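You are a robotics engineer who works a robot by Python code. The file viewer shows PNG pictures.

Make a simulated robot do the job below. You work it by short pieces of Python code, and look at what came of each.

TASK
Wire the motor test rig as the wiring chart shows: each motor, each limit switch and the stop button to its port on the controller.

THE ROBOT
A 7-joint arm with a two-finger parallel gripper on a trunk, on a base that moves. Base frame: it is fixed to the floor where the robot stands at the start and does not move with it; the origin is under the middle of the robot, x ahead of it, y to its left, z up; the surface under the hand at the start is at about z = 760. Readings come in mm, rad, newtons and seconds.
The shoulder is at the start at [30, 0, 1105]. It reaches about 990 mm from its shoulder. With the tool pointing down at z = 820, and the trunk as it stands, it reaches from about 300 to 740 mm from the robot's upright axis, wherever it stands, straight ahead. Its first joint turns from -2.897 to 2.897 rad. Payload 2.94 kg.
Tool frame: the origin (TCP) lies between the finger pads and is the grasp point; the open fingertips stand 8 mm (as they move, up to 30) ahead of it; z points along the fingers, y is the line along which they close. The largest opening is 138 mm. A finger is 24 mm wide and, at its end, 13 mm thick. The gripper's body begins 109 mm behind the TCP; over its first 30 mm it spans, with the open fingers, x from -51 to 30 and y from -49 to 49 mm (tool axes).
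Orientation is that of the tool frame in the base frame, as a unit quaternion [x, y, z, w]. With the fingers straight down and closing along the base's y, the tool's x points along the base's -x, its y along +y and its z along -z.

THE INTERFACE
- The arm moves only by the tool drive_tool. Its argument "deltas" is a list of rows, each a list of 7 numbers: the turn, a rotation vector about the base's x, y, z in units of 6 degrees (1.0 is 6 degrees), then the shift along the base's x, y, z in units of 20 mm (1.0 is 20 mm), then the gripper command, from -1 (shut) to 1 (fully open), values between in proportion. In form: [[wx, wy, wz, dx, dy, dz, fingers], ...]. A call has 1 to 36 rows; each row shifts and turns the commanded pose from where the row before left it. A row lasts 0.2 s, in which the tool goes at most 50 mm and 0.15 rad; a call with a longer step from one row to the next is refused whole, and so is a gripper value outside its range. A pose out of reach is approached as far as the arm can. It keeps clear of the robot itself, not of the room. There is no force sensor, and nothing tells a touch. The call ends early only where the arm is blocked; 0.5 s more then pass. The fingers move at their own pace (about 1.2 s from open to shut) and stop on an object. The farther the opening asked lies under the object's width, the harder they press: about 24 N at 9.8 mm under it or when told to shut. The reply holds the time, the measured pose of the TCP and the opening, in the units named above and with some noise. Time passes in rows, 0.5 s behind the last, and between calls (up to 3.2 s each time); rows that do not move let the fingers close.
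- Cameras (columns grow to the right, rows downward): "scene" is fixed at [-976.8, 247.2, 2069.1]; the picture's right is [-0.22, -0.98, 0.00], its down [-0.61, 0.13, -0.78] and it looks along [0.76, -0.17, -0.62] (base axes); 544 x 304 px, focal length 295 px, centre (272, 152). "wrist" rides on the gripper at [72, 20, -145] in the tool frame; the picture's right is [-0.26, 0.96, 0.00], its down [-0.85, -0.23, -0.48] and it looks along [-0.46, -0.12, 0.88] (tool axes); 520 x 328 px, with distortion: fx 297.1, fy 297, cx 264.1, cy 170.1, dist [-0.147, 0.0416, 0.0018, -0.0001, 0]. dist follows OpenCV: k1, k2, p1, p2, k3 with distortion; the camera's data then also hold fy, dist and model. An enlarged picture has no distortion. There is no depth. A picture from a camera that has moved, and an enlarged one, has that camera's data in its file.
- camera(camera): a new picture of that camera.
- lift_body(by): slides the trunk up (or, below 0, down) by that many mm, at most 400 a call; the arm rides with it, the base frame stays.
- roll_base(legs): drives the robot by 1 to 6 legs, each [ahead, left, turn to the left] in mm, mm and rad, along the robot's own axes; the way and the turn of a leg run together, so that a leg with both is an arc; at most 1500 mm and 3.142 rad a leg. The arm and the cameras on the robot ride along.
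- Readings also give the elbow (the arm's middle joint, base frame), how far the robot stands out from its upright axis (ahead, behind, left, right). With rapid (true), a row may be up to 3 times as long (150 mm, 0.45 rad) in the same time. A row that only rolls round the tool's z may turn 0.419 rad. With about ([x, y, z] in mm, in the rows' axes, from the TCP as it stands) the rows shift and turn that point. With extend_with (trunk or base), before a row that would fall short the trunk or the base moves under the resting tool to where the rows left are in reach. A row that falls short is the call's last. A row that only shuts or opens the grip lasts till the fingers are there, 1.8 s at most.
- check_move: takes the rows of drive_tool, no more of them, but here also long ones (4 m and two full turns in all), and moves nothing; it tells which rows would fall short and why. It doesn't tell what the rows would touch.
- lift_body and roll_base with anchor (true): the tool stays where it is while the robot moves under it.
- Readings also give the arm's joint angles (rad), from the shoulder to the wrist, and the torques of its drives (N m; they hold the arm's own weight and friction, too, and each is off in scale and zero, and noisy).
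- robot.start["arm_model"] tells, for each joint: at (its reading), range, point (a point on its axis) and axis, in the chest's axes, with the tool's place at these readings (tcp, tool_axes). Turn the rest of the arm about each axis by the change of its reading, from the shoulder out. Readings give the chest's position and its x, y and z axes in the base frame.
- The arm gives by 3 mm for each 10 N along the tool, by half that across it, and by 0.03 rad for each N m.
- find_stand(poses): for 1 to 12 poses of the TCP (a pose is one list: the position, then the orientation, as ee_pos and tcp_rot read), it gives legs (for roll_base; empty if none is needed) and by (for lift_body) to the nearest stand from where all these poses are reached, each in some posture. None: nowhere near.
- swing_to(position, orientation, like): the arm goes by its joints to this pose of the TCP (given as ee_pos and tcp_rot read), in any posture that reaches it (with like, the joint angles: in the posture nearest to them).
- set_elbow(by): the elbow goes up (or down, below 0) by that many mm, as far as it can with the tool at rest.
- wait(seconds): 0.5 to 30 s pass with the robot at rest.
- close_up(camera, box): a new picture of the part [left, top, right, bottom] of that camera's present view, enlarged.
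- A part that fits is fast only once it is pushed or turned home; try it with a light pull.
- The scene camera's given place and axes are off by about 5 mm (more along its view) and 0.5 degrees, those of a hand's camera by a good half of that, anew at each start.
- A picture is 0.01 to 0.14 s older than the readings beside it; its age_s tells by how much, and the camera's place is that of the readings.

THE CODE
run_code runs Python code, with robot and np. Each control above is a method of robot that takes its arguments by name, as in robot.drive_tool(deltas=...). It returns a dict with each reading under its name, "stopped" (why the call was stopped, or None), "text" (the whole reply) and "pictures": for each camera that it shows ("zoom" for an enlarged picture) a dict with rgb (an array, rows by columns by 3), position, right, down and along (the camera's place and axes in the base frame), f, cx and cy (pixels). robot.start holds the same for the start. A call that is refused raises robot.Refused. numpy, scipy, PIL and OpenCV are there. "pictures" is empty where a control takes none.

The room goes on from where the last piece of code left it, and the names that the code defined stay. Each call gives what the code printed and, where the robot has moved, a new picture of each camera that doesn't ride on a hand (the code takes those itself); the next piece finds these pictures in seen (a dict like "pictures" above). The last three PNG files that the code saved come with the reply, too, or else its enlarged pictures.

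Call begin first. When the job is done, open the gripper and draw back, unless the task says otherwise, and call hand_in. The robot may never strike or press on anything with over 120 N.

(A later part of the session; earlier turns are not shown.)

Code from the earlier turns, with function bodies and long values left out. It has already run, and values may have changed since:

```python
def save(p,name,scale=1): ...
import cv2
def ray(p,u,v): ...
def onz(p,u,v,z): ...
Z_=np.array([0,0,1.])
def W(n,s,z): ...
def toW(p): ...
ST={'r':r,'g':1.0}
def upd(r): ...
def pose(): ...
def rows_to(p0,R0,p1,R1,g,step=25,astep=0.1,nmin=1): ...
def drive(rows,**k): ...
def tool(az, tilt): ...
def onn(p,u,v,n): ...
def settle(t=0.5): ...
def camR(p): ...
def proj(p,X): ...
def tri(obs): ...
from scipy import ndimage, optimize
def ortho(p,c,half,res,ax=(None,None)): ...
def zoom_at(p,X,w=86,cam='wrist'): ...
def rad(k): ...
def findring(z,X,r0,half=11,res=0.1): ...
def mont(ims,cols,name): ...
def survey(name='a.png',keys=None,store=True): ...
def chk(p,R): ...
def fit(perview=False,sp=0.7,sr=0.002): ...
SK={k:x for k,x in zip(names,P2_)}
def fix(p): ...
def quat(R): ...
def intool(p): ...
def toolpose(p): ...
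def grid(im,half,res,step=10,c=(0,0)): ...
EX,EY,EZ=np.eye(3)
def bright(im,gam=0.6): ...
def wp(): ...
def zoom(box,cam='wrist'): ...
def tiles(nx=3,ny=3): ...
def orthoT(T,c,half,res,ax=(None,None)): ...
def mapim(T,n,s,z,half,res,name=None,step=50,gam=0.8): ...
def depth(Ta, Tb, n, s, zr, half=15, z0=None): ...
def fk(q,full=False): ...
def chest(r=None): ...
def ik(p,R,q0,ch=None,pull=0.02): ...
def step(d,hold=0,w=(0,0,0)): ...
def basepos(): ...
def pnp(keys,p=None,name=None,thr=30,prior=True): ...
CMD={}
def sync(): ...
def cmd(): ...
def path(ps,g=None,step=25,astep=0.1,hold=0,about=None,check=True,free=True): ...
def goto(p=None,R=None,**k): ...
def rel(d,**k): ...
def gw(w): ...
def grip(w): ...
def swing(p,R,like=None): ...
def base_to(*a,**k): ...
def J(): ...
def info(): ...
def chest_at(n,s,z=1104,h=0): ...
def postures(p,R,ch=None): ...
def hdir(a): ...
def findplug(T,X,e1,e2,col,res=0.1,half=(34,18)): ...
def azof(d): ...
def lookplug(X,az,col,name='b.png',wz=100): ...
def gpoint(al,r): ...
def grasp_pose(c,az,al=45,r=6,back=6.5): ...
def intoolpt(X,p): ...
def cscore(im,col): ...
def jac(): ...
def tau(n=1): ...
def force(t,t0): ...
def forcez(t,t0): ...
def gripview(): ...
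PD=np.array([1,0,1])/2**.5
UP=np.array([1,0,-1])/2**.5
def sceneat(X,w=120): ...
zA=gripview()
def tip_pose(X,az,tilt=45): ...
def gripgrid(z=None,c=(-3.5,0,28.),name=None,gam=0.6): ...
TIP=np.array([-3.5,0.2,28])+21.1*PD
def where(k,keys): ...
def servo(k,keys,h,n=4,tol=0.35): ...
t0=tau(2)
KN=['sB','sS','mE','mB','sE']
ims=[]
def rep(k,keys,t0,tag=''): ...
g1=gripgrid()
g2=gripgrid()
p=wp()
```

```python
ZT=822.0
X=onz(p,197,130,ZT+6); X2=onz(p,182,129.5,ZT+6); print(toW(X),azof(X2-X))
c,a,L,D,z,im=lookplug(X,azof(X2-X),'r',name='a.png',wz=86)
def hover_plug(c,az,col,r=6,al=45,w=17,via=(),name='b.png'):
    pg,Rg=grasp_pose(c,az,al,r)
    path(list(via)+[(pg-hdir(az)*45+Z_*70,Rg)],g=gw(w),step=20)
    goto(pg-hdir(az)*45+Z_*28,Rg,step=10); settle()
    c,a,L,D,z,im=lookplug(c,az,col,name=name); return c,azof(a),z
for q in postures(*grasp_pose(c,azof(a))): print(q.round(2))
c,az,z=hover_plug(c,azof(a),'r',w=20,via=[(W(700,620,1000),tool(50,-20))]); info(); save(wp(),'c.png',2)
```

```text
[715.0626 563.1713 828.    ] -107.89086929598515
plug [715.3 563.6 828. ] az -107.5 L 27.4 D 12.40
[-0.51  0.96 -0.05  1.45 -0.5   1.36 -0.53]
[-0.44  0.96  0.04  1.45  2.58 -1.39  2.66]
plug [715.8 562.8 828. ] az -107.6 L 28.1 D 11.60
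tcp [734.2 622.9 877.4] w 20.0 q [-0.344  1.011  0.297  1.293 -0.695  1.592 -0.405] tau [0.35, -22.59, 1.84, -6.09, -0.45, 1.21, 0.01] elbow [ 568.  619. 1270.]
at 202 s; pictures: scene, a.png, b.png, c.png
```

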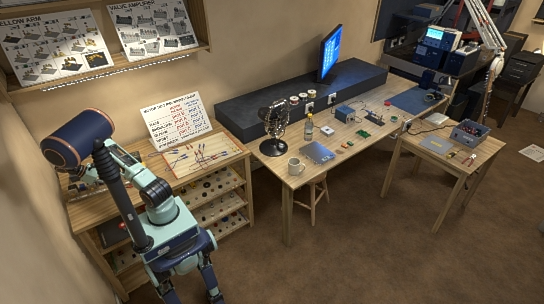

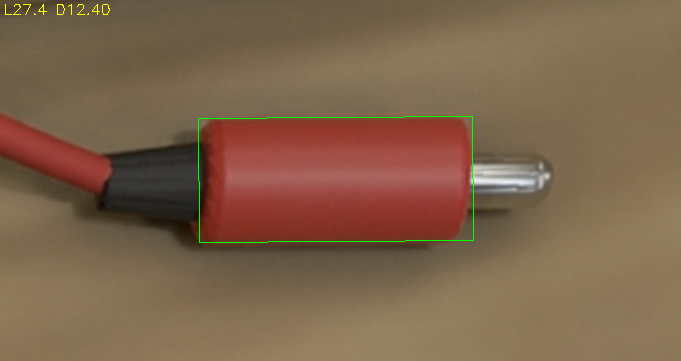

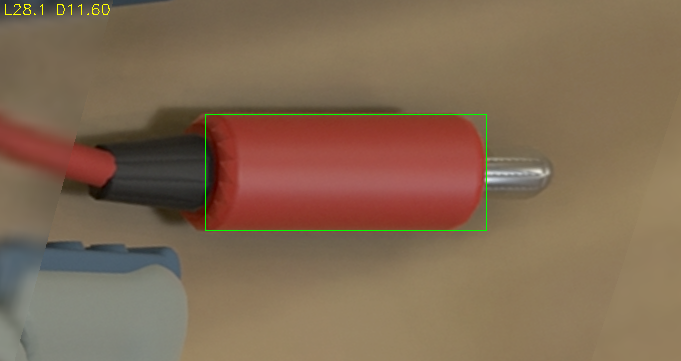

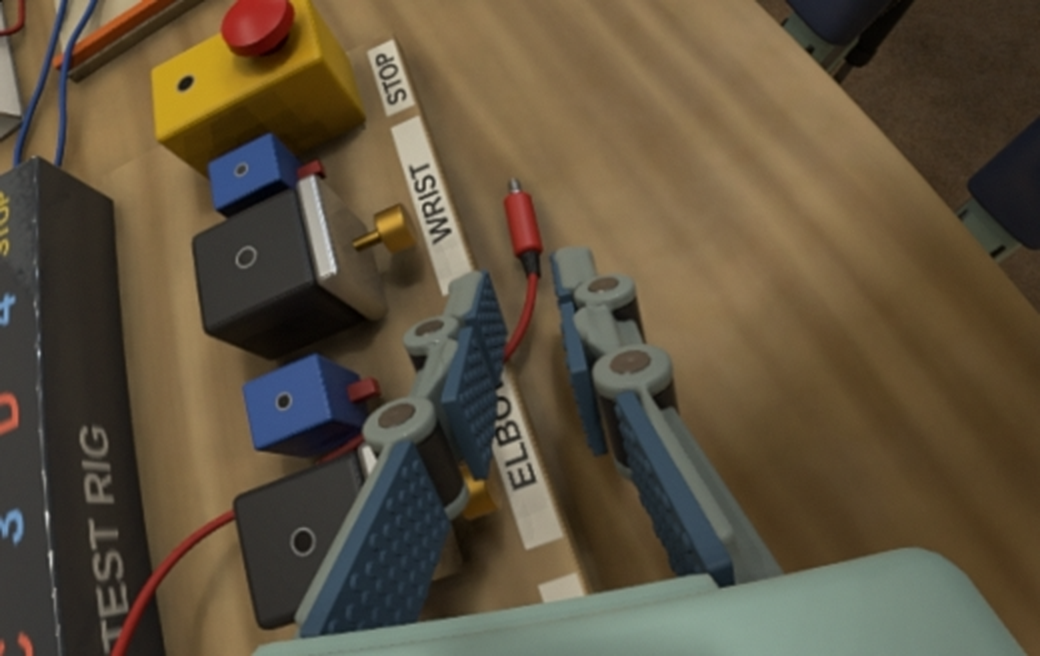

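```python
T=tiles(2,2); mapim(T,740,560,838,(70,50),0.15,'a.png',step=10)
def touch_down(zexp,lo=-9,start=4,thr=1.2):
    p,R=cmd(); goto(np.r_[p[:2],zexp+start+1.5],step=4); goto(np.r_[p[:2],zexp+start]); t0=tau(2); log=[]
    while CMD['p'][2]>zexp+lo:
        rel([0,0,-1]); f=forcez(tau(1),t0); log.append(round(f,1))
        if f>thr: break
    print(' touch at %.1f'%(CMD['p'][2]-zexp),log); return f
def align_over(c,az,col,r=6,al=45,back=6.5,h=13):
    pg,Rg=grasp_pose(c,az,al,r,back)
    path([(pg+Z_*22-hdir(az)*8,Rg),(pg+Z_*h,Rg)],step=8); settle()
    return pg,Rg
grip(16); pg,Rg=align_over(c,az,'r',h=15)
c2,a2,L,D,z,im=lookplug(c,az,'r',name='c.png'); save(wp(),'b.png',2); print(intoolpt(c2,z)); info()
```

```text
plug [715.4 563.3 828. ] az -110.2 L 27.1 D 9.91
[-14.9375   0.0016  37.6344]
tcp [721.6 578.4 865.9] w 16.2 q [-0.284  0.955  0.276  1.454 -0.716  1.482 -0.391] tau [0.6, -21.12, 1.68, -5.84, -0.47, 1.22, 0.0] elbow [ 566.  597. 1283.]
at 205 s; pictures: scene, a.png, c.png, b.png
```

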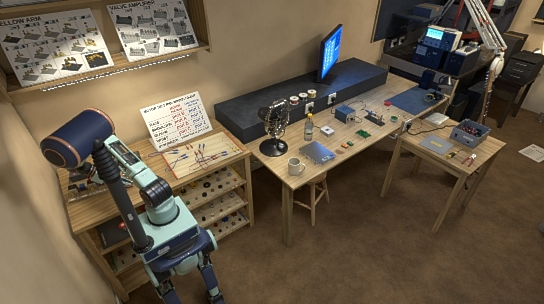

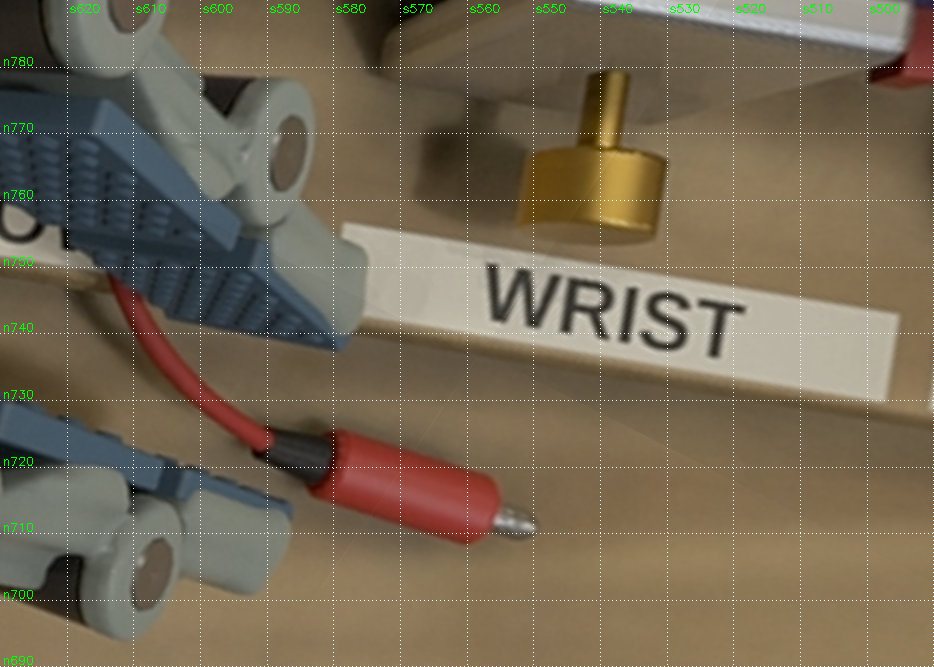

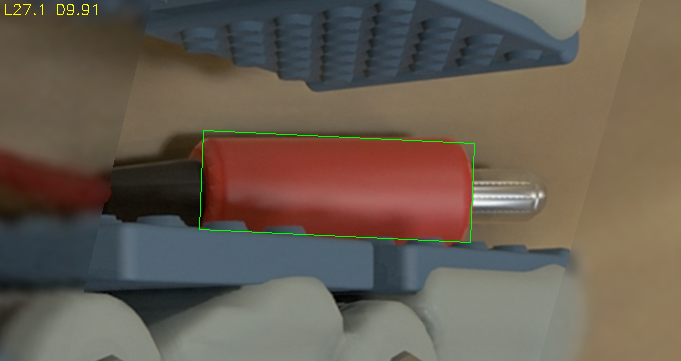

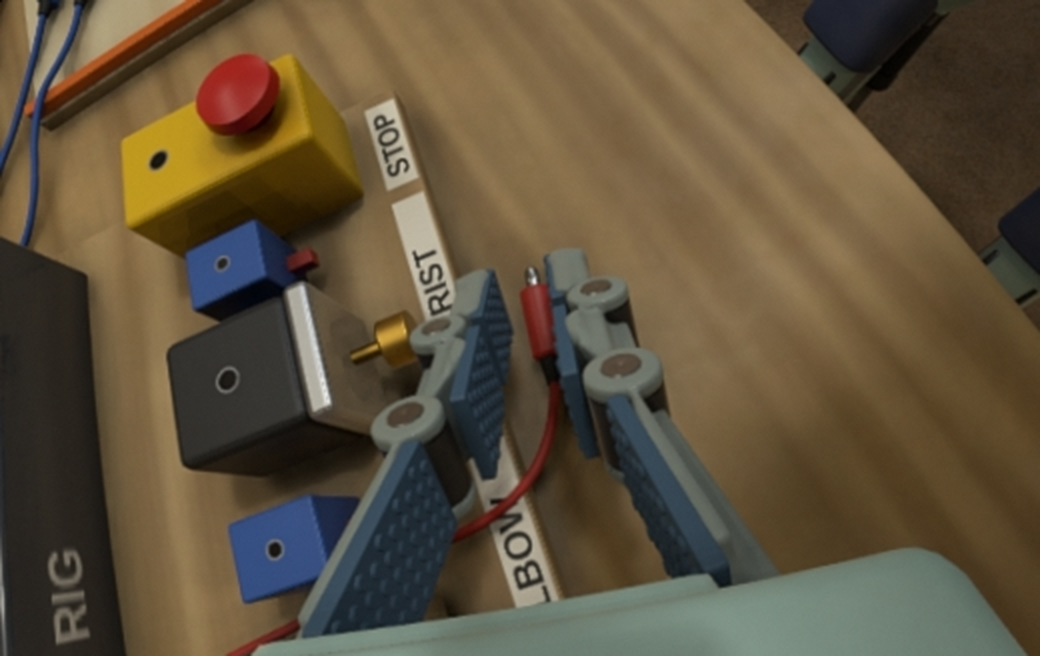

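```python
def touch_down(zexp,lo=-9,start=4,thr=1.2):
    rel([0,0,-1]); t0=tau(2); log=[]; f=0
    while CMD['p'][2]>zexp+lo:
        rel([0,0,-2.5 if CMD['p'][2]-zexp>start+1.5 else -1]); f=forcez(tau(1),t0); log.append(round(f,1))
        if f>thr: break
    print(' touch at %.1f'%(CMD['p'][2]-zexp),log); return CMD['p'][2]-zexp
grip(20); rel(Rg[:,1]*4.0-hdir(az)*0.0)
h=touch_down(pg[2])
c2,a2,L,D,z,im=lookplug(c,az,'r',name='c.png'); save(wp(),'b.png',2); print(intoolpt(c2,z)); gripgrid(name='a.png'); info()
```

```text
touch at -1.0 [0.1, -0.1, -0.0, 0.5, 1.0, -0.2, 0.2, 0.4, 1.4]
plug [715.2 564.2 828. ] az -108.0 L 27.4 D 11.50
[-4.3966 -2.5239 28.2718]
tcp [719.7 579.8 850.8] w 19.8 q [-0.278  0.984  0.291  1.456 -0.733  1.468 -0.363] tau [1.36, -20.92, 1.22, -6.21, -0.88, 0.74, 0.04] elbow [ 568.  596. 1280.]
at 212 s; pictures: scene, c.png, b.png, a.png
```

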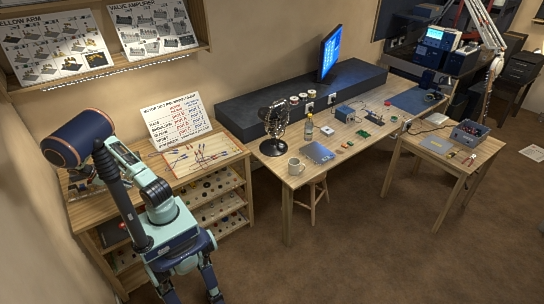

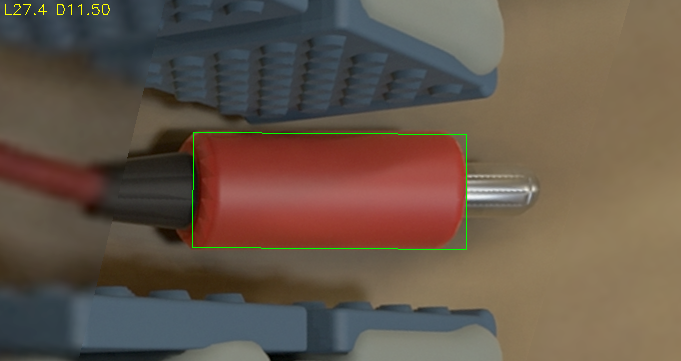

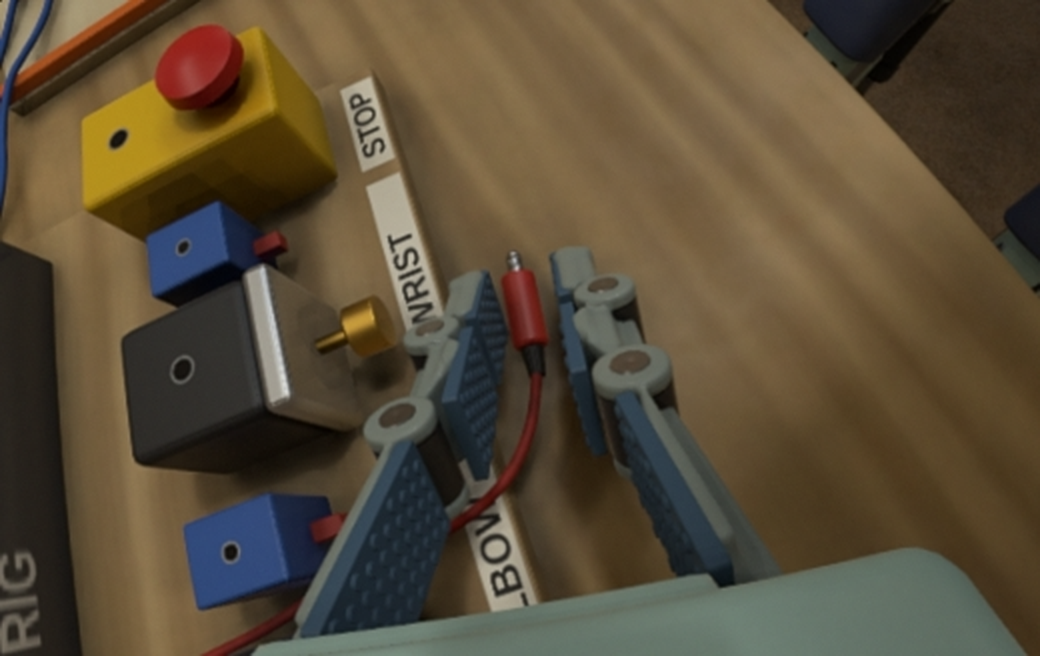

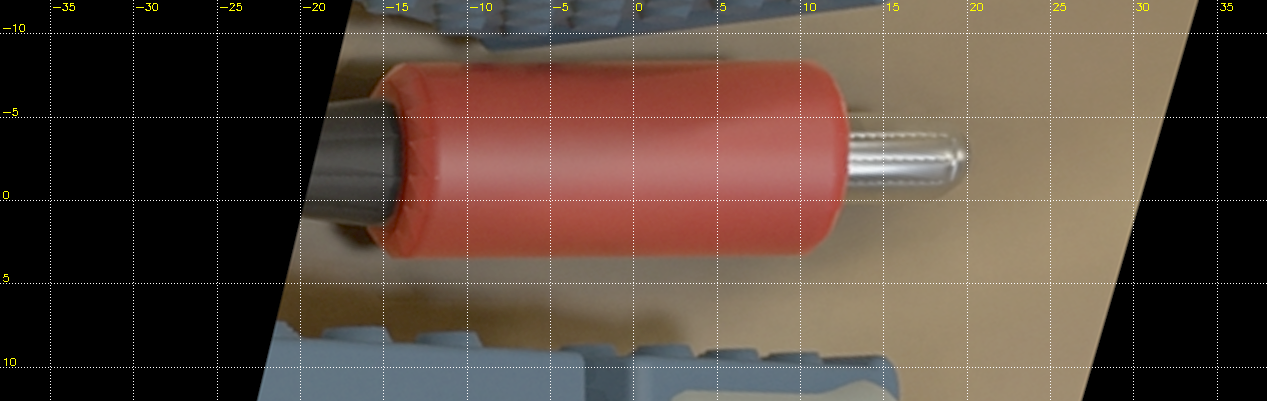

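```python
rel([0,0,3]); rel(-hdir(az)*2.0+Rg[:,1]*1.2); h=touch_down(pg[2],thr=1.3)
g1=gripgrid(); print(grip(0)); rel([0,0,25],step=6); settle(); zA=gripview(); mont([g1,gripgrid(zA)],1,'a.png'); info(); save(wp(),'b.png',2)
```

```text
touch at -2.0 [0.2, 0.6, 3.6]
11.8
tcp [717.7 582.  872.3] w 11.8 q [-0.279  0.944  0.295  1.459 -0.719  1.499 -0.38 ] tau [0.49, -21.07, 1.62, -5.86, -0.47, 1.22, 0.01] elbow [ 564.  599. 1287.]
at 218 s; pictures: scene, a.png, b.png
```

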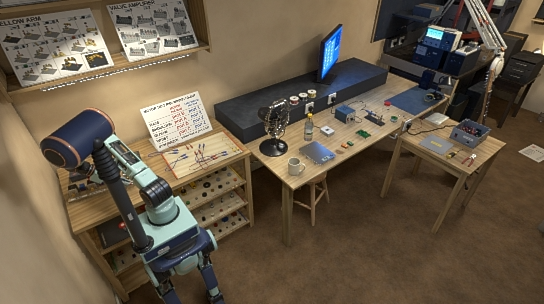

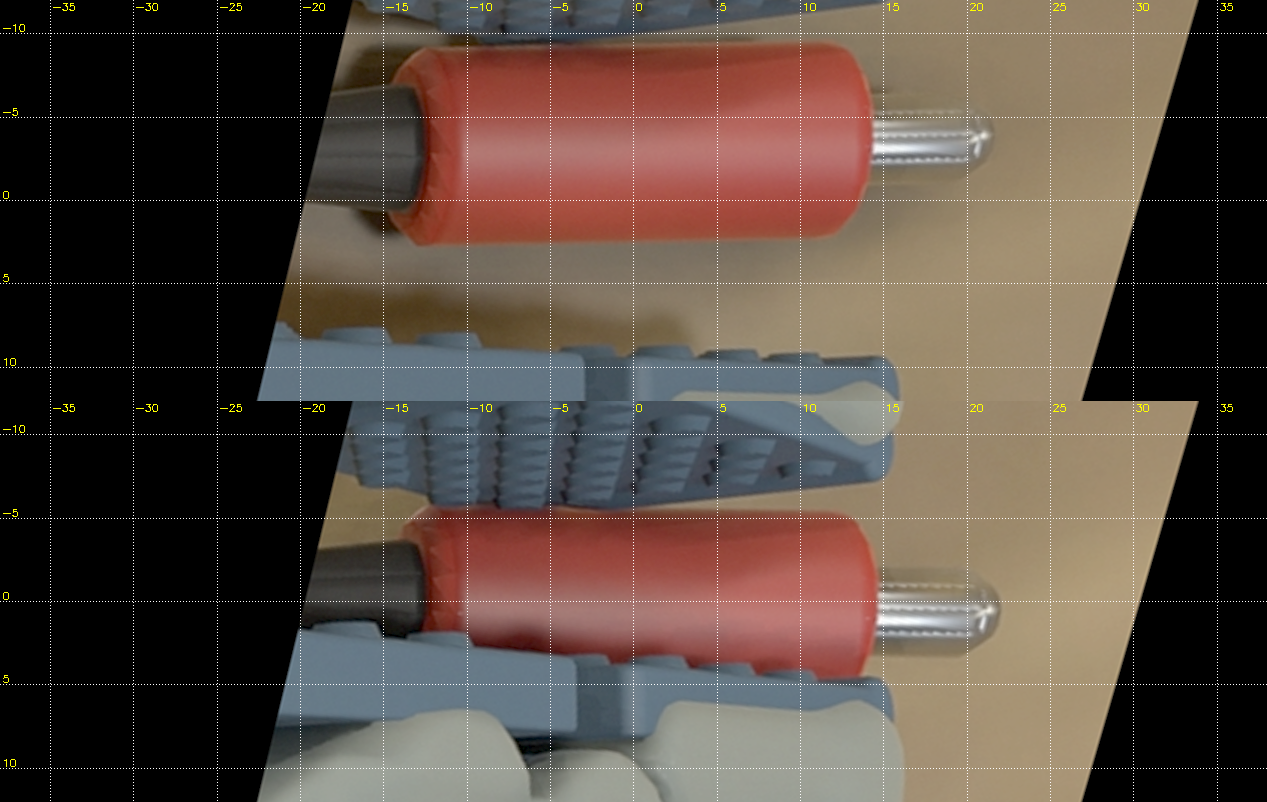

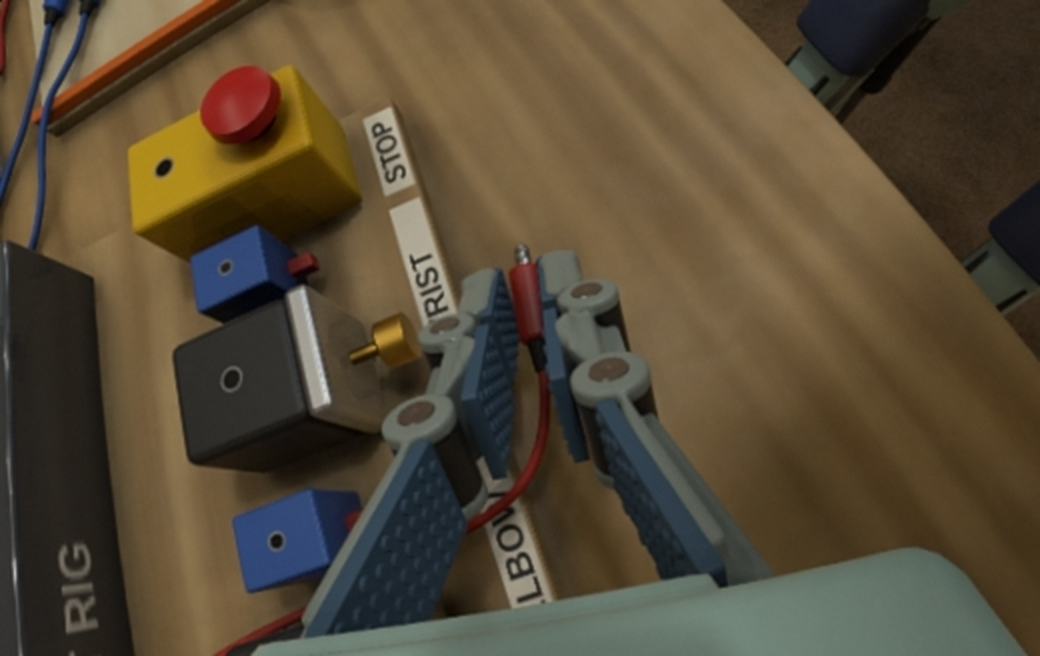

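```python
TIP=np.array([-3.5,0.6,28])+21.5*PD
path([(W(725,600,980),None),(W(800,640,1030),tool(65,0)),(W(900,710,1030),tool(58,35)),tip_pose(SK['A']+Z_*60,55),tip_pose(SK['A']+Z_*25,55)],step=12,astep=0.06); settle(); info()
p=wp(); save(p,'a.png',2); save(sceneat(W(850,700,950),110),'b.png',2); gripgrid(name='c.png');
```

```text
tcp [975.3 776.4 947. ] w 11.8 q [ 0.213  1.     0.717  1.295  0.007  0.421 -0.902] tau [0.69, -22.78, 6.3, -7.51, 0.43, -0.87, 0.07] elbow [ 584.  456. 1277.]
at 229 s; pictures: scene, a.png, b.png, c.png
```

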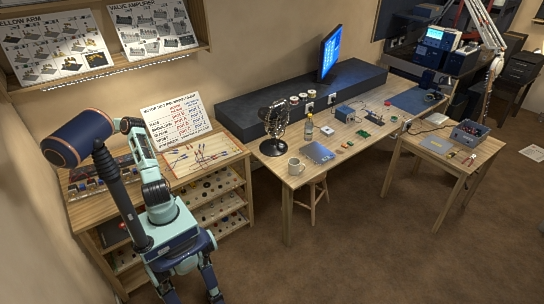

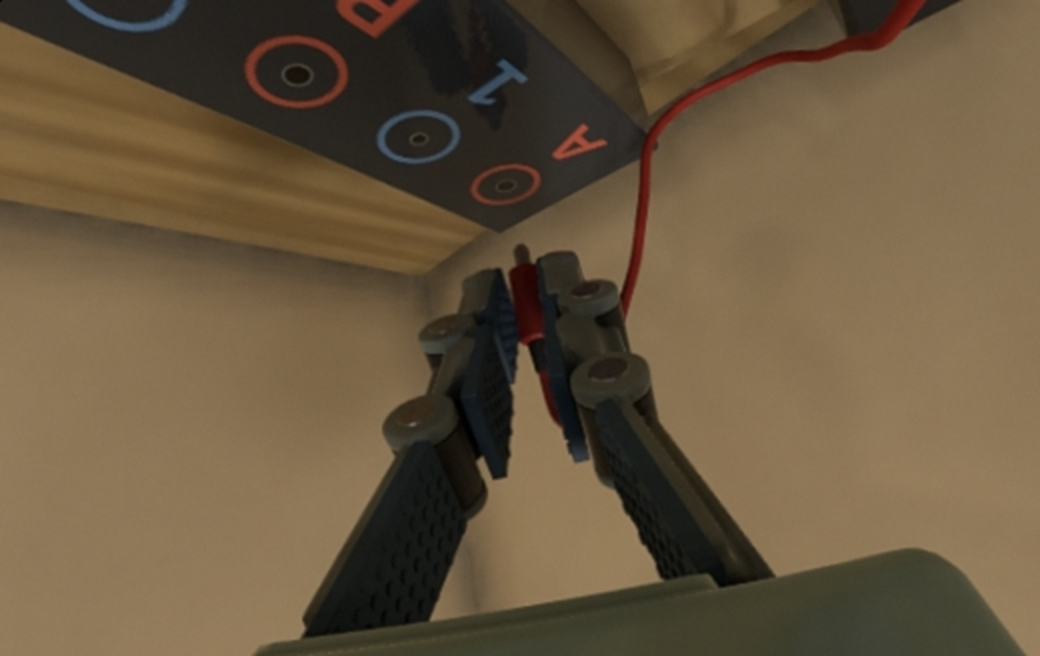

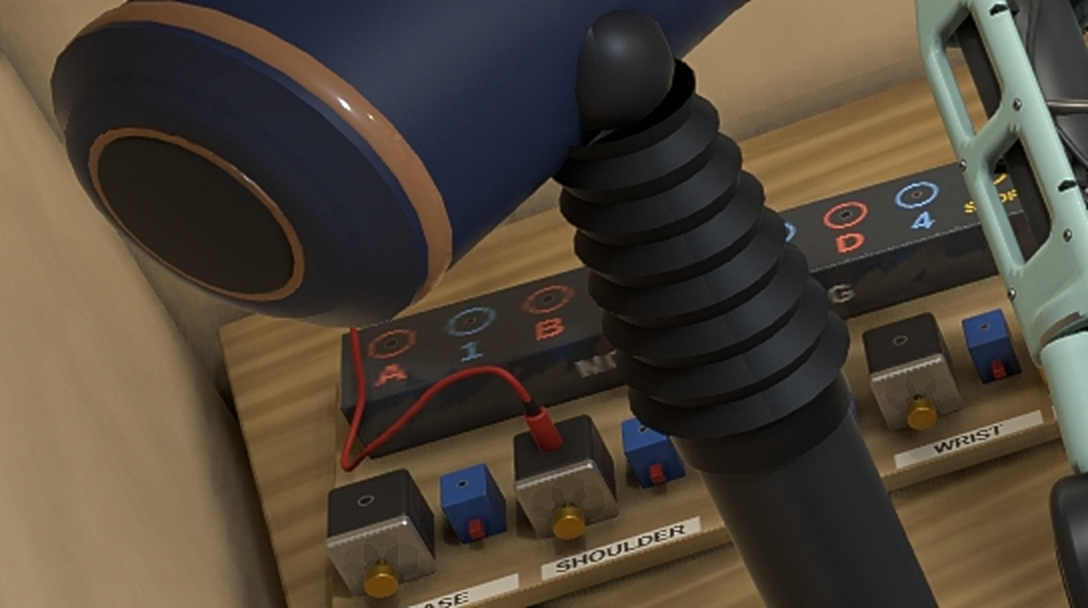

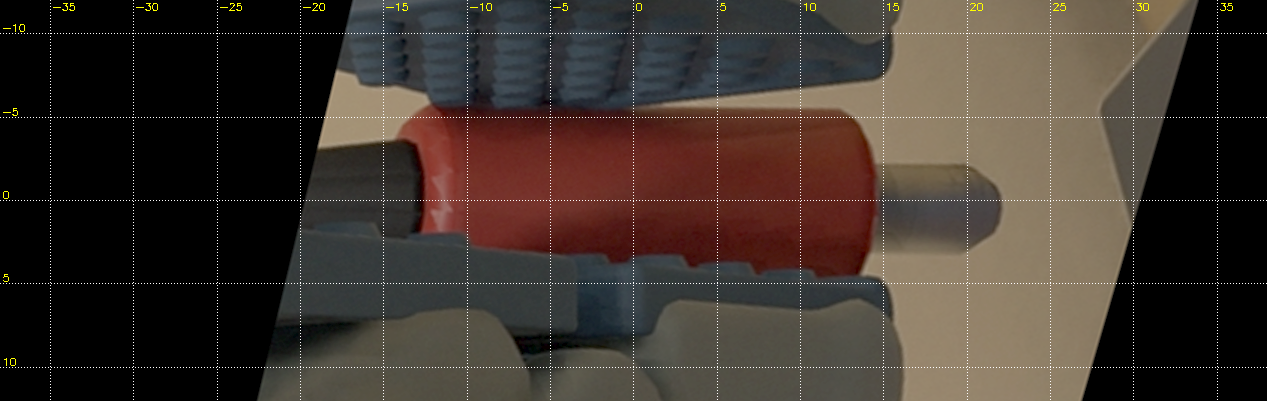

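```python
def where(k,keys,thr=22):
    pt,Rt,e=pnp(keys,thr=thr); d=pt+Rt@TIP-SK[k]
    return d,e,Rt
def aim(k,keys,hs=(9,3),tol=0.4):
    d,e,Rt=where(k,keys); print(' start',toW(d).round(2),e)
    if k not in e or len(e)<2 or max(e.values())>0.35: raise RuntimeError('poor view')
    for h in hs:
        for i in range(5):
            err=d-Z_*h
            if np.linalg.norm(err[:2])<(tol if h==hs[-1] else 1.0) and abs(err[2])<1.2: break
            rel(-err*(1 if i<2 else 0.7),step=5); d,e,Rt=where(k,keys); print('  h',h,toW(d).round(2),len(e),max(e.values()))
    return d
def push(k,keys,plen,fmax=15,ds=1.5):
    kn=[x for x in keys if x!=k]; t0=tau(2); ims=[]; ST['t0']=t0; d=np.array([0,0,3.]); ok=False
    for i in range(45):
        lat=np.zeros(3)
        if i and d[2]>0.6: lat[:2]=-0.6*d[:2]
        elif i and d[2]<-2.5: lat[:2]=np.clip(0.15*f[:2],-.5,.5)*(np.abs(f[:2])>2)
        rel(lat-Z_*(1.0 if d[2]>-1 else ds),free=False); t=tau(1); f=force(t,t0); fz=forcez(t,t0); d,e,Rt=where(k,kn)
        print('  %5.1f'%((CMD['p']+CMD['R']@TIP-SK[k])[2]),toW(d).round(2),'F',toW(f).round(1),'Fz %.1f'%fz,len(e))
        if d[2]>-1.0 and fz>5: print('MISS?'); break
        if d[2]<-plen+0.5 and fz>fmax-2: ok=True; break
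        if fz>fmax+2 or d[2]<-plen-1.2: print('limit'); ok=d[2]<-plen+0.5; break
    return ok
def pulltest(k,keys,plen):
    kn=[x for x in keys if x!=k]; t0=ST['t0']; fz=forcez(tau(1),t0); d0=where(k,kn)[0]
    rel([0,0,max(0,(fz-3)/1.8)],step=3,free=False)
    for i in range(8):
        rel([0,0,1.2],free=False); fz=forcez(tau(1),t0)
        if fz<-2.5: break
    d=where(k,kn)[0]; print(' pull %.1f N: depth %.2f -> %.2f'%(fz,d0[2],d[2]))
    rel([0,0,-4],free=False); print(' rest',round(forcez(tau(1),t0),1))
KS=['A','1','B','2']
aim('A',KS); ims=[bright(zoom_at(wp(),SK['A']+Z_*8,60)['rgb'])]
ok=push('A',KS,9.5); ims.append(bright(zoom_at(wp(),SK['A']+Z_*8,60)['rgb'])); mont(ims,2,'a.png'); gripgrid(name='b.png'); print(ok)
```

```text
start [-1.73 -0.81 25.35] {'A': 0.01, '1': 0.03, 'B': 0.01}
  h 9 [0.65 0.05 8.97] 4 0.03
  h 3 [ 0.91 -1.05  2.5 ] 3 0.01
  h 3 [0.26 0.95 2.61] 4 0.05
  h 3 [-0.74  0.25  2.88] 4 0.03
  h 3 [-0.07  0.03  3.15] 4 0.02
    2.5 [ 0.13 -0.23  2.92] F [-0.2 -0.3  0.2] Fz -0.1 3
    1.5 [0.46 0.62 1.98] F [-0.4 -0.1  0.3] Fz -0.1 3
    0.5 [0.48 0.5  0.7 ] F [-0.2  0.4 -0.1] Fz -0.2 3
   -0.5 [-0.02  0.02  0.41] F [-1.6  0.8  1. ] Fz -0.5 3
   -1.5 [ 0.03 -0.01  0.12] F [-1.4  0.6  1.4] Fz 0.1 3
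   -2.5 [ 0.11  0.06 -0.96] F [-1.9  0.9  2.8] Fz 1.0 3
   -3.5 [ 0.09 -0.06 -1.47] F [-1.6  0.8  4.1] Fz 2.6 3
   -5.0 [-0.07 -0.01 -1.97] F [-0.6  2.   5.5] Fz 5.2 3
   -6.5 [ 0.14  0.12 -3.1 ] F [-2.4  1.2  6.3] Fz 4.1 3
   -8.0 [-0.   -0.02 -3.24] F [-1.3  1.4  7.4] Fz 6.3 3
   -9.5 [ 0.17  0.05 -3.42] F [-1.7  1.   8.4] Fz 6.9 3
  -11.0 [ 0.3   0.26 -4.28] F [-3.   0.1 11.1] Fz 8.1 3
  -12.5 [ 0.56  0.9  -4.67] F [-1.4  0.  11.1] Fz 9.8 3
  -14.0 [ 0.64  0.96 -4.82] F [-1.6  0.3 12.5] Fz 11.0 3
  -15.5 [ 0.19  0.53 -8.69] F [-0.1  1.7 10.5] Fz 10.6 3
  -17.0 [ 0.27  0.56 -8.8 ] F [-1.6  0.1 12.1] Fz 10.5 3
  -18.5 [ 0.27  0.56 -8.82] F [ 0.1  1.8 12.8] Fz 13.1 3
  -20.0 [ 0.1   0.43 -8.94] F [-0.7  1.7 15.4] Fz 15.0 3
  -21.5 [-0.17  0.06 -9.2 ] F [-2.6  0.  17.4] Fz 14.8 3
True
at 241 s; pictures: scene, a.png, b.png
```

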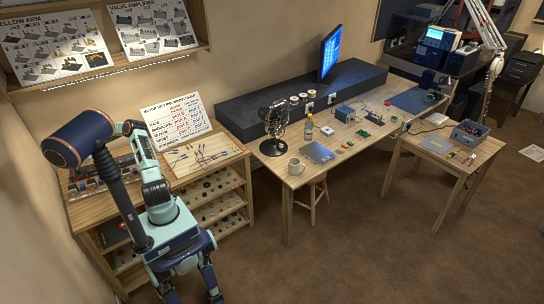

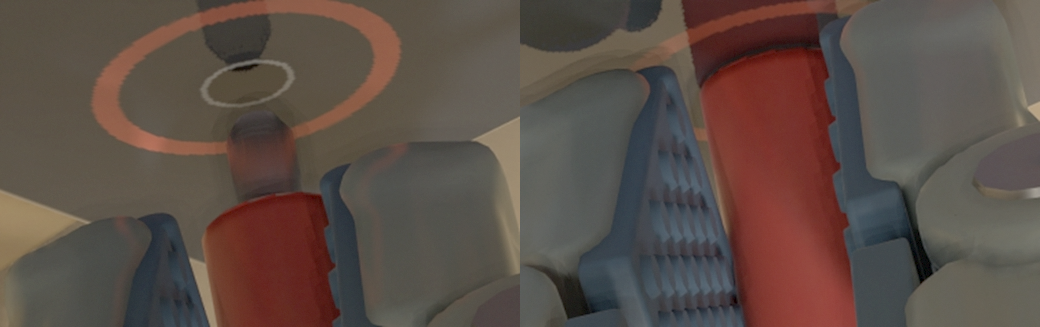

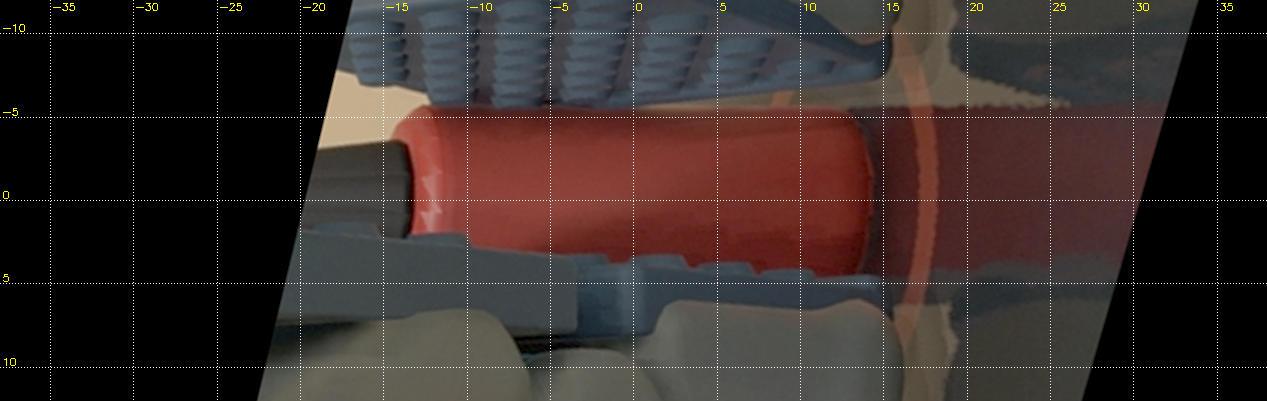

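```python
KN=['1','B','2']
for i in range(3):
    rel([0,0,-1.2],free=False); d,fz,f=rep('A',KN,ST['t0'])
    if fz>17.5: break
g1=gripgrid()
pulltest('A',KS,9.5)
def release(w=22,back=45):
    grip(w); g=gripgrid(); rel(-CMD['R'][:,2]*back,step=10); settle(); return g
g2=release(); mont([g1,g2],1,'b.png')
p=wp(); save(dict(rgb=bright(zoom_at(p,SK['A']+Z_*15,100)['rgb'])),'a.png',2)
path([(W(860,680,1080),tool(45,25)),(W(740,650,1080),tool(0,0))],g=gw(138)); settle(); p=wp(); save(p,'c.png',2); info()
```

```text
cmd -22.7 [ -0.28   0.09 -10.15] F [-1.6  0.6 16.7] Fz 15.2
 cmd -23.9 [ -0.32   0.01 -10.53] F [-2.5  0.3 18.5] Fz 16.0
 cmd -25.1 [ -0.31   0.1  -10.54] F [-3.3  0.6 19.7] Fz 16.4
 pull -3.0 N: depth -10.54 -> -10.55
 rest -0.2
tcp [ 740.1  649.7 1079.6] w 137.9 q [-0.063  0.347  0.307  1.566 -0.11   1.243  0.393] tau [0.68, -15.45, 1.69, -8.8, 0.03, 0.0, 0.03] elbow [ 420.  520. 1432.]
at 253 s; pictures: scene, b.png, a.png, c.png
```

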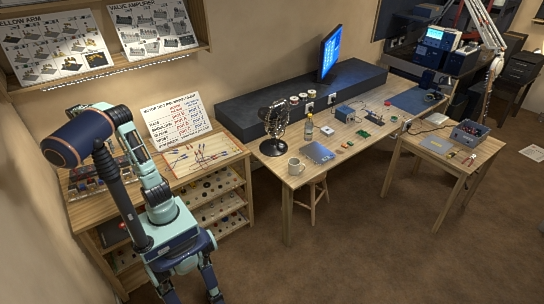

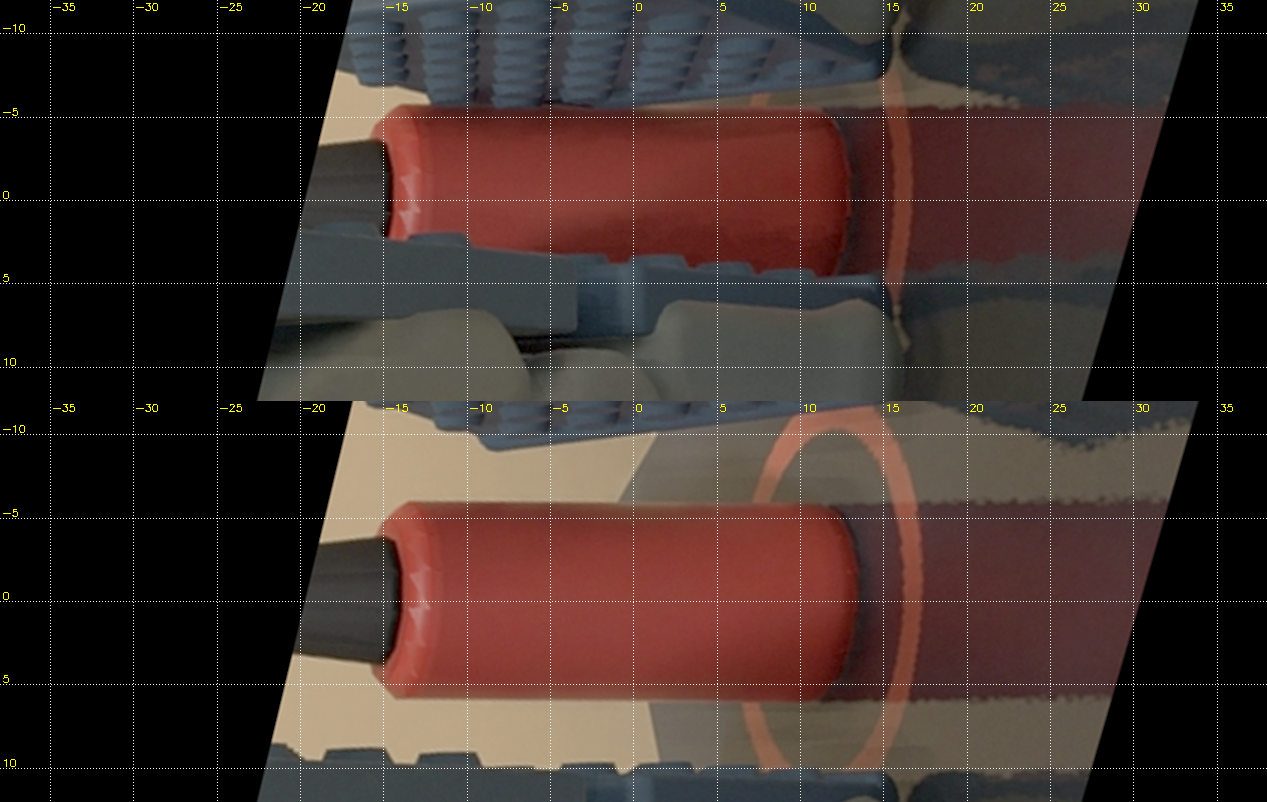

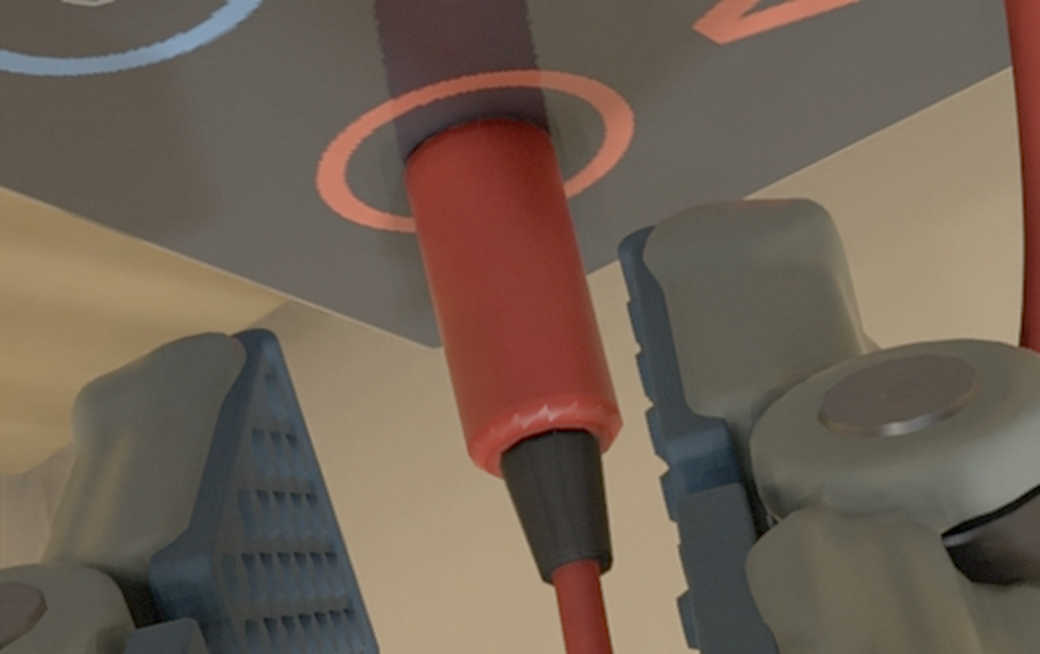

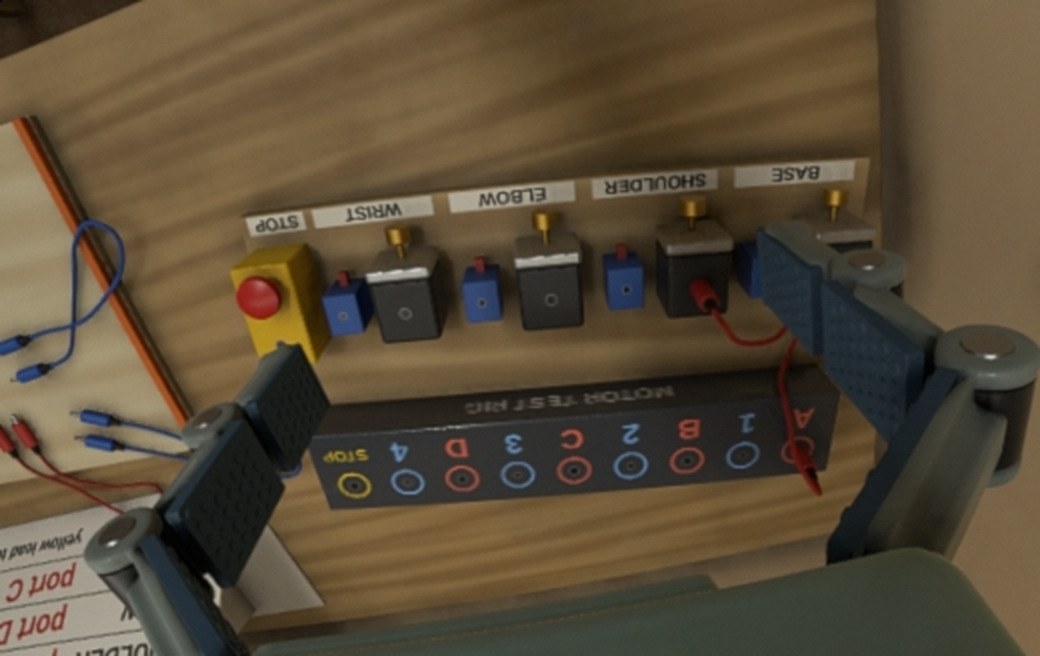

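```python
DONE=['mS','A']
goto(W(660,500,1080),tool(0,0))
for s in (100,200,330,450):
    print(s,[q.round(2) for q in postures(*grasp_pose(W(816,63,836),-30),ch=chest_at(245,s))])
base_to(245,150)
goto(W(660,110,1000),tool(0,-10)); settle(); T=tiles(); mapim(T,740,100,836,(200,160),0.33,'a.png'); mapim(T,660,120,836,(60,50),0.12,'b.png',step=20);
```

```text
100 [array([-0.13,  0.62,  0.06,  2.25, -2.16,  0.62, -0.36]), array([-0.21,  0.62, -0.02,  2.25,  0.96, -0.59,  2.83]), array([-0.68,  0.7 , -0.55,  2.25,  0.68, -0.36, -2.99])]
200 [array([-0.24,  0.64, -0.36,  2.26,  0.37, -0.46, -2.99]), array([ 0.16,  0.61,  0.08,  2.26, -2.5 ,  0.58, -0.28]), array([ 0.07,  0.61, -0.02,  2.26,  0.6 , -0.55,  2.94]), array([-0.69,  0.87, -0.88,  2.26,  2.85,  0.44,  1.06])]
330 [array([ 0.27,  0.66, -0.18,  2.15,  0.01, -0.44, -2.99]), array([ 0.57,  0.66,  0.16,  2.15, -2.85,  0.47, -0.27]), array([ 0.48,  0.65,  0.06,  2.15,  0.21, -0.46,  2.99]), array([-0.02,  0.72, -0.51,  2.15,  2.85,  0.47,  0.59])]
450 [array([ 0.65,  0.74, -0.02,  1.94, -0.34, -0.33, -2.91]), array([ 0.5 ,  0.75, -0.2 ,  1.94,  2.62,  0.37,  0.5 ]), array([ 0.82,  0.75,  0.19,  1.94, -0.06, -0.31,  2.99]), array([ 1.01,  0.79,  0.43,  1.94, -2.85,  0.32, -0.61])]
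base [245.444 161.922   0.005]
at 261 s; pictures: scene, a.png, b.png
```

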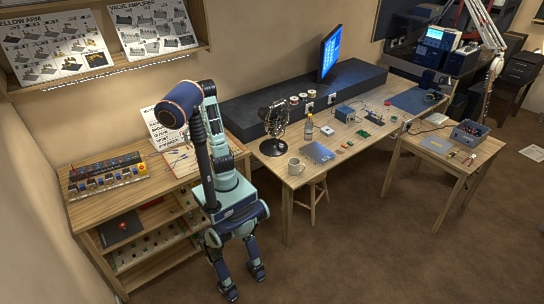

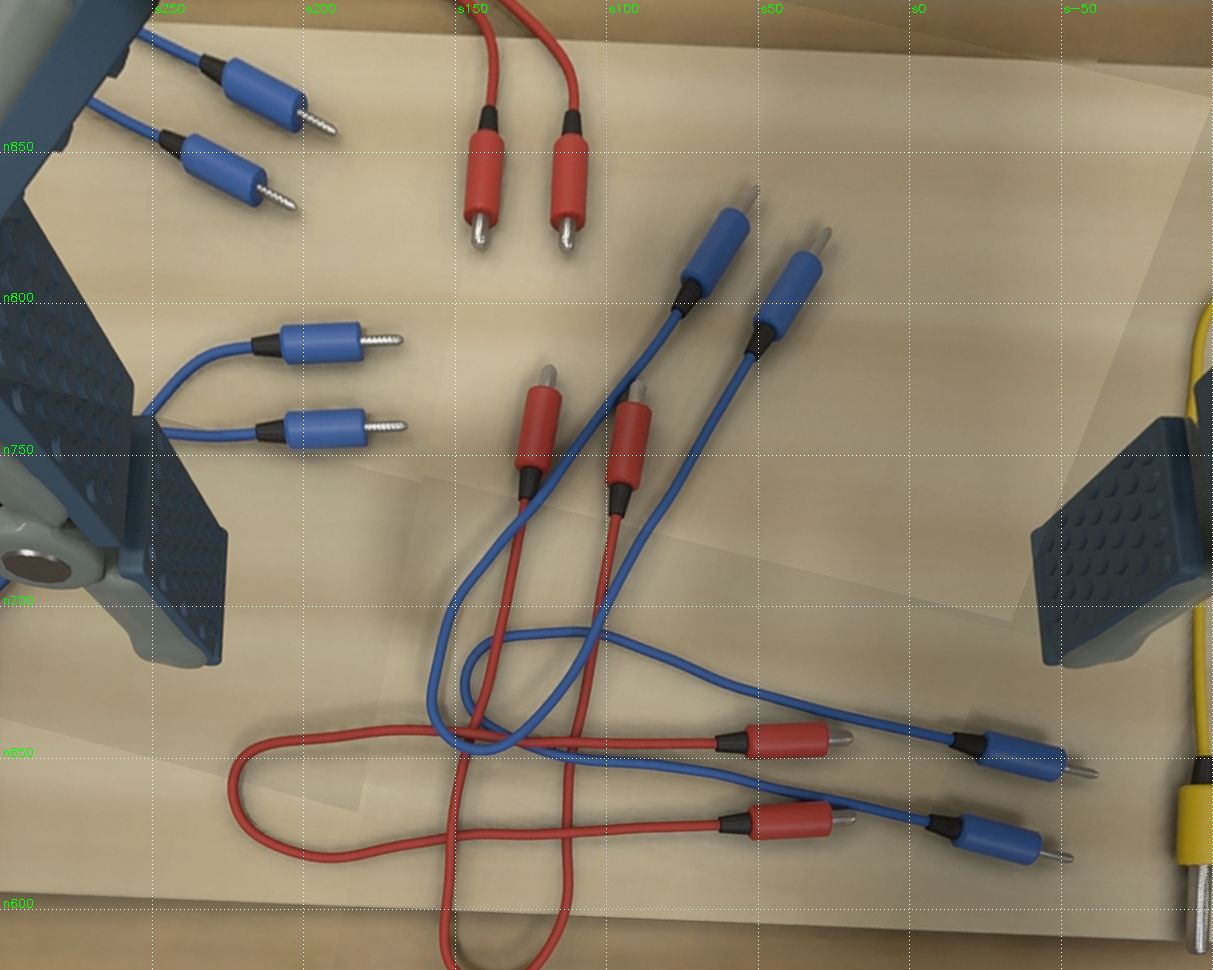

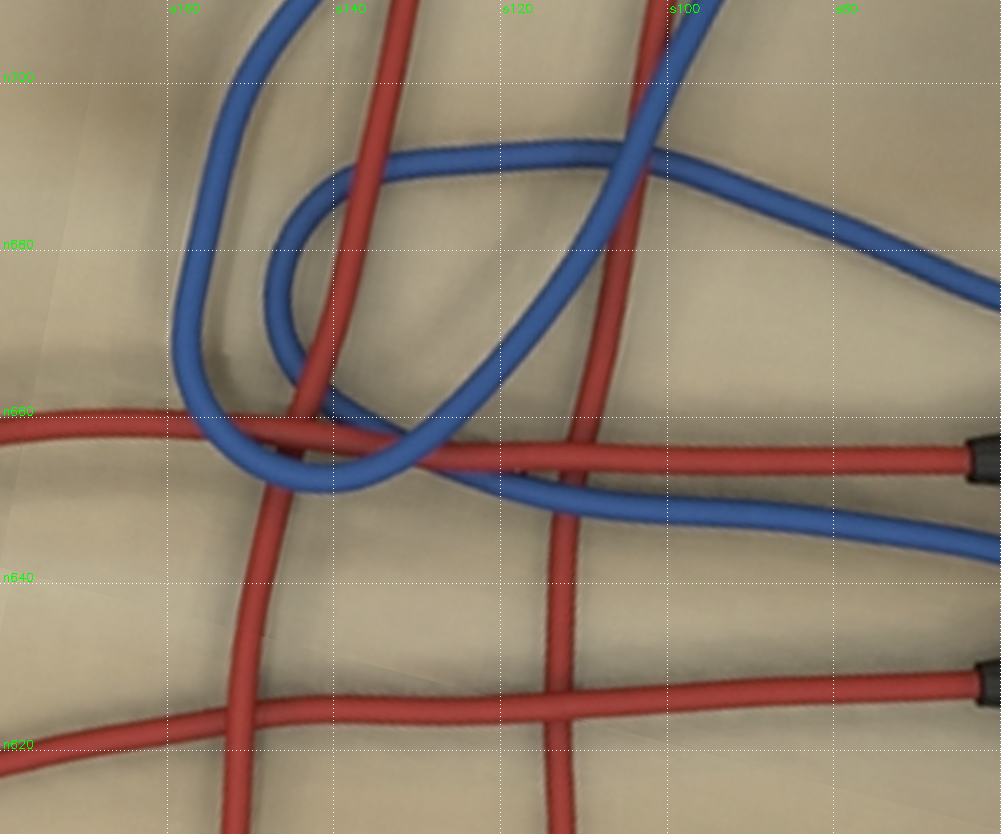

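```python
C0=np.array([-3.5,0,28.])
def inhand(z,col,h=0,r=5.9):
    res=0.06; half=(38,14); im=ortho(intool(z),C0-UP*h,half,res,(PD,EY)); sc=cscore(cv2.GaussianBlur(im,(0,0),1.5),col)
    m=((sc>0)&(im.max(2)>12)).astype(np.uint8)
    if col=='b':
        f=cv2.GaussianBlur(im,(0,0),1.5).astype(float)+2; m&=((f[...,2]-f[...,1])/f[...,2]>0.30).astype(np.uint8)
    m=cv2.morphologyEx(m,cv2.MORPH_CLOSE,cv2.getStructuringElement(cv2.MORPH_ELLIPSE,(11,11))); m=ndimage.binary_fill_holes(m).astype(np.uint8)
    m=cv2.morphologyEx(m,cv2.MORPH_OPEN,cv2.getStructuringElement(cv2.MORPH_ELLIPSE,(45,45)))
    lab,n=ndimage.label(m); out=bright(im)
    if n==0: return None,out
    cs=np.array(ndimage.center_of_mass(m,lab,range(1,n+1)))*res-np.array(half[::-1]); ar=ndimage.sum(m,lab,range(1,n+1))*res*res
    k=int(np.argmin(np.hypot(cs[:,0],cs[:,1]*.5)+30*(ar<80)))+1
    yy,xx=np.nonzero(lab==k); a=xx*res-half[0]; y=yy*res-half[1]; apex=a.max(); rear=a.min()
    us=np.arange(apex-22,apex-4.5,0.5); le=[y[np.abs(a-u)<.25].min() for u in us if (np.abs(a-u)<.25).any()]
    if len(le)<len(us): return None,out
    sl,ic=np.polyfit(us,le,1)
    cv2.drawContours(out,cv2.findContours((lab==k).astype(np.uint8),0,1)[0],-1,(0,255,0),1)
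    return dict(apex=round(apex,2),rear=round(rear,2),y=round(ic+r,2),slope=round(sl,3)),grid(out,half,res,5)
APEX=15.0
def pick(c,az,col,r=6,al=45,dy=0,back=7.3):
    pg,Rg=align_over(c,az,col,r,al,back,h=13+(r-6)*2); ims=[]
    h=13+(r-6)*2
    m,im=inhand(gripview(),col,h+2,r-.1); ims.append(im); print(' over',m)
    if m is None or abs(m['y']-0.3)>3.5 or abs(m['apex']-APEX)>4.5: mont(ims,1,'a.png'); raise RuntimeError('plug not where expected')
    rel(Rg@PD*(m['apex']-APEX)+Rg[:,1]*(m['y']-0.3+dy))
    for it in range(3):
        h=touch_down(pg[2],thr=1.3); m,im=inhand(gripview(),col,0,r-.1); print(' down',m)
        if m is None or abs(m['apex']-APEX)<0.9: break
        rel([0,0,3.5]); rel(Rg@PD*(m['apex']-APEX))
    ims.append(im)
    if h>2.5 or m is None: mont(ims,1,'a.png'); raise RuntimeError('early touch')
    w=grip(0); rel([0,0,25],step=6); settle(); m,im=inhand(gripview(),col,0,r-.1); ims.append(im); print(' held',w,m); mont(ims[-3:],1,'a.png'); return m
c,a,L,D,z,im=lookplug(W(803,40,835.5),-30,'b',name='c.png',wz=86)
c,az,z=hover_plug(c,azof(a),'b',via=[(W(720,100,1000),tool(75,0)),(W(760,70,980),tool(150,-15))]); info(); save(wp(),'a.png',2)
```

```text
plug [804.5  39.  835.5] az -32.0 L 27.8 D 10.92
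plug [803.7  38.9 835.5] az -31.8 L 27.8 D 10.90
tcp [748.9  73.7 887.8] w 17.0 q [ 0.065  0.468  0.119  2.428 -2.299  0.634 -0.316] tau [0.48, -14.54, 0.64, -4.57, -0.24, 1.19, 0.04] elbow [ 467.  152. 1410.]
at 270 s; pictures: scene, c.png, b.png, a.png
```

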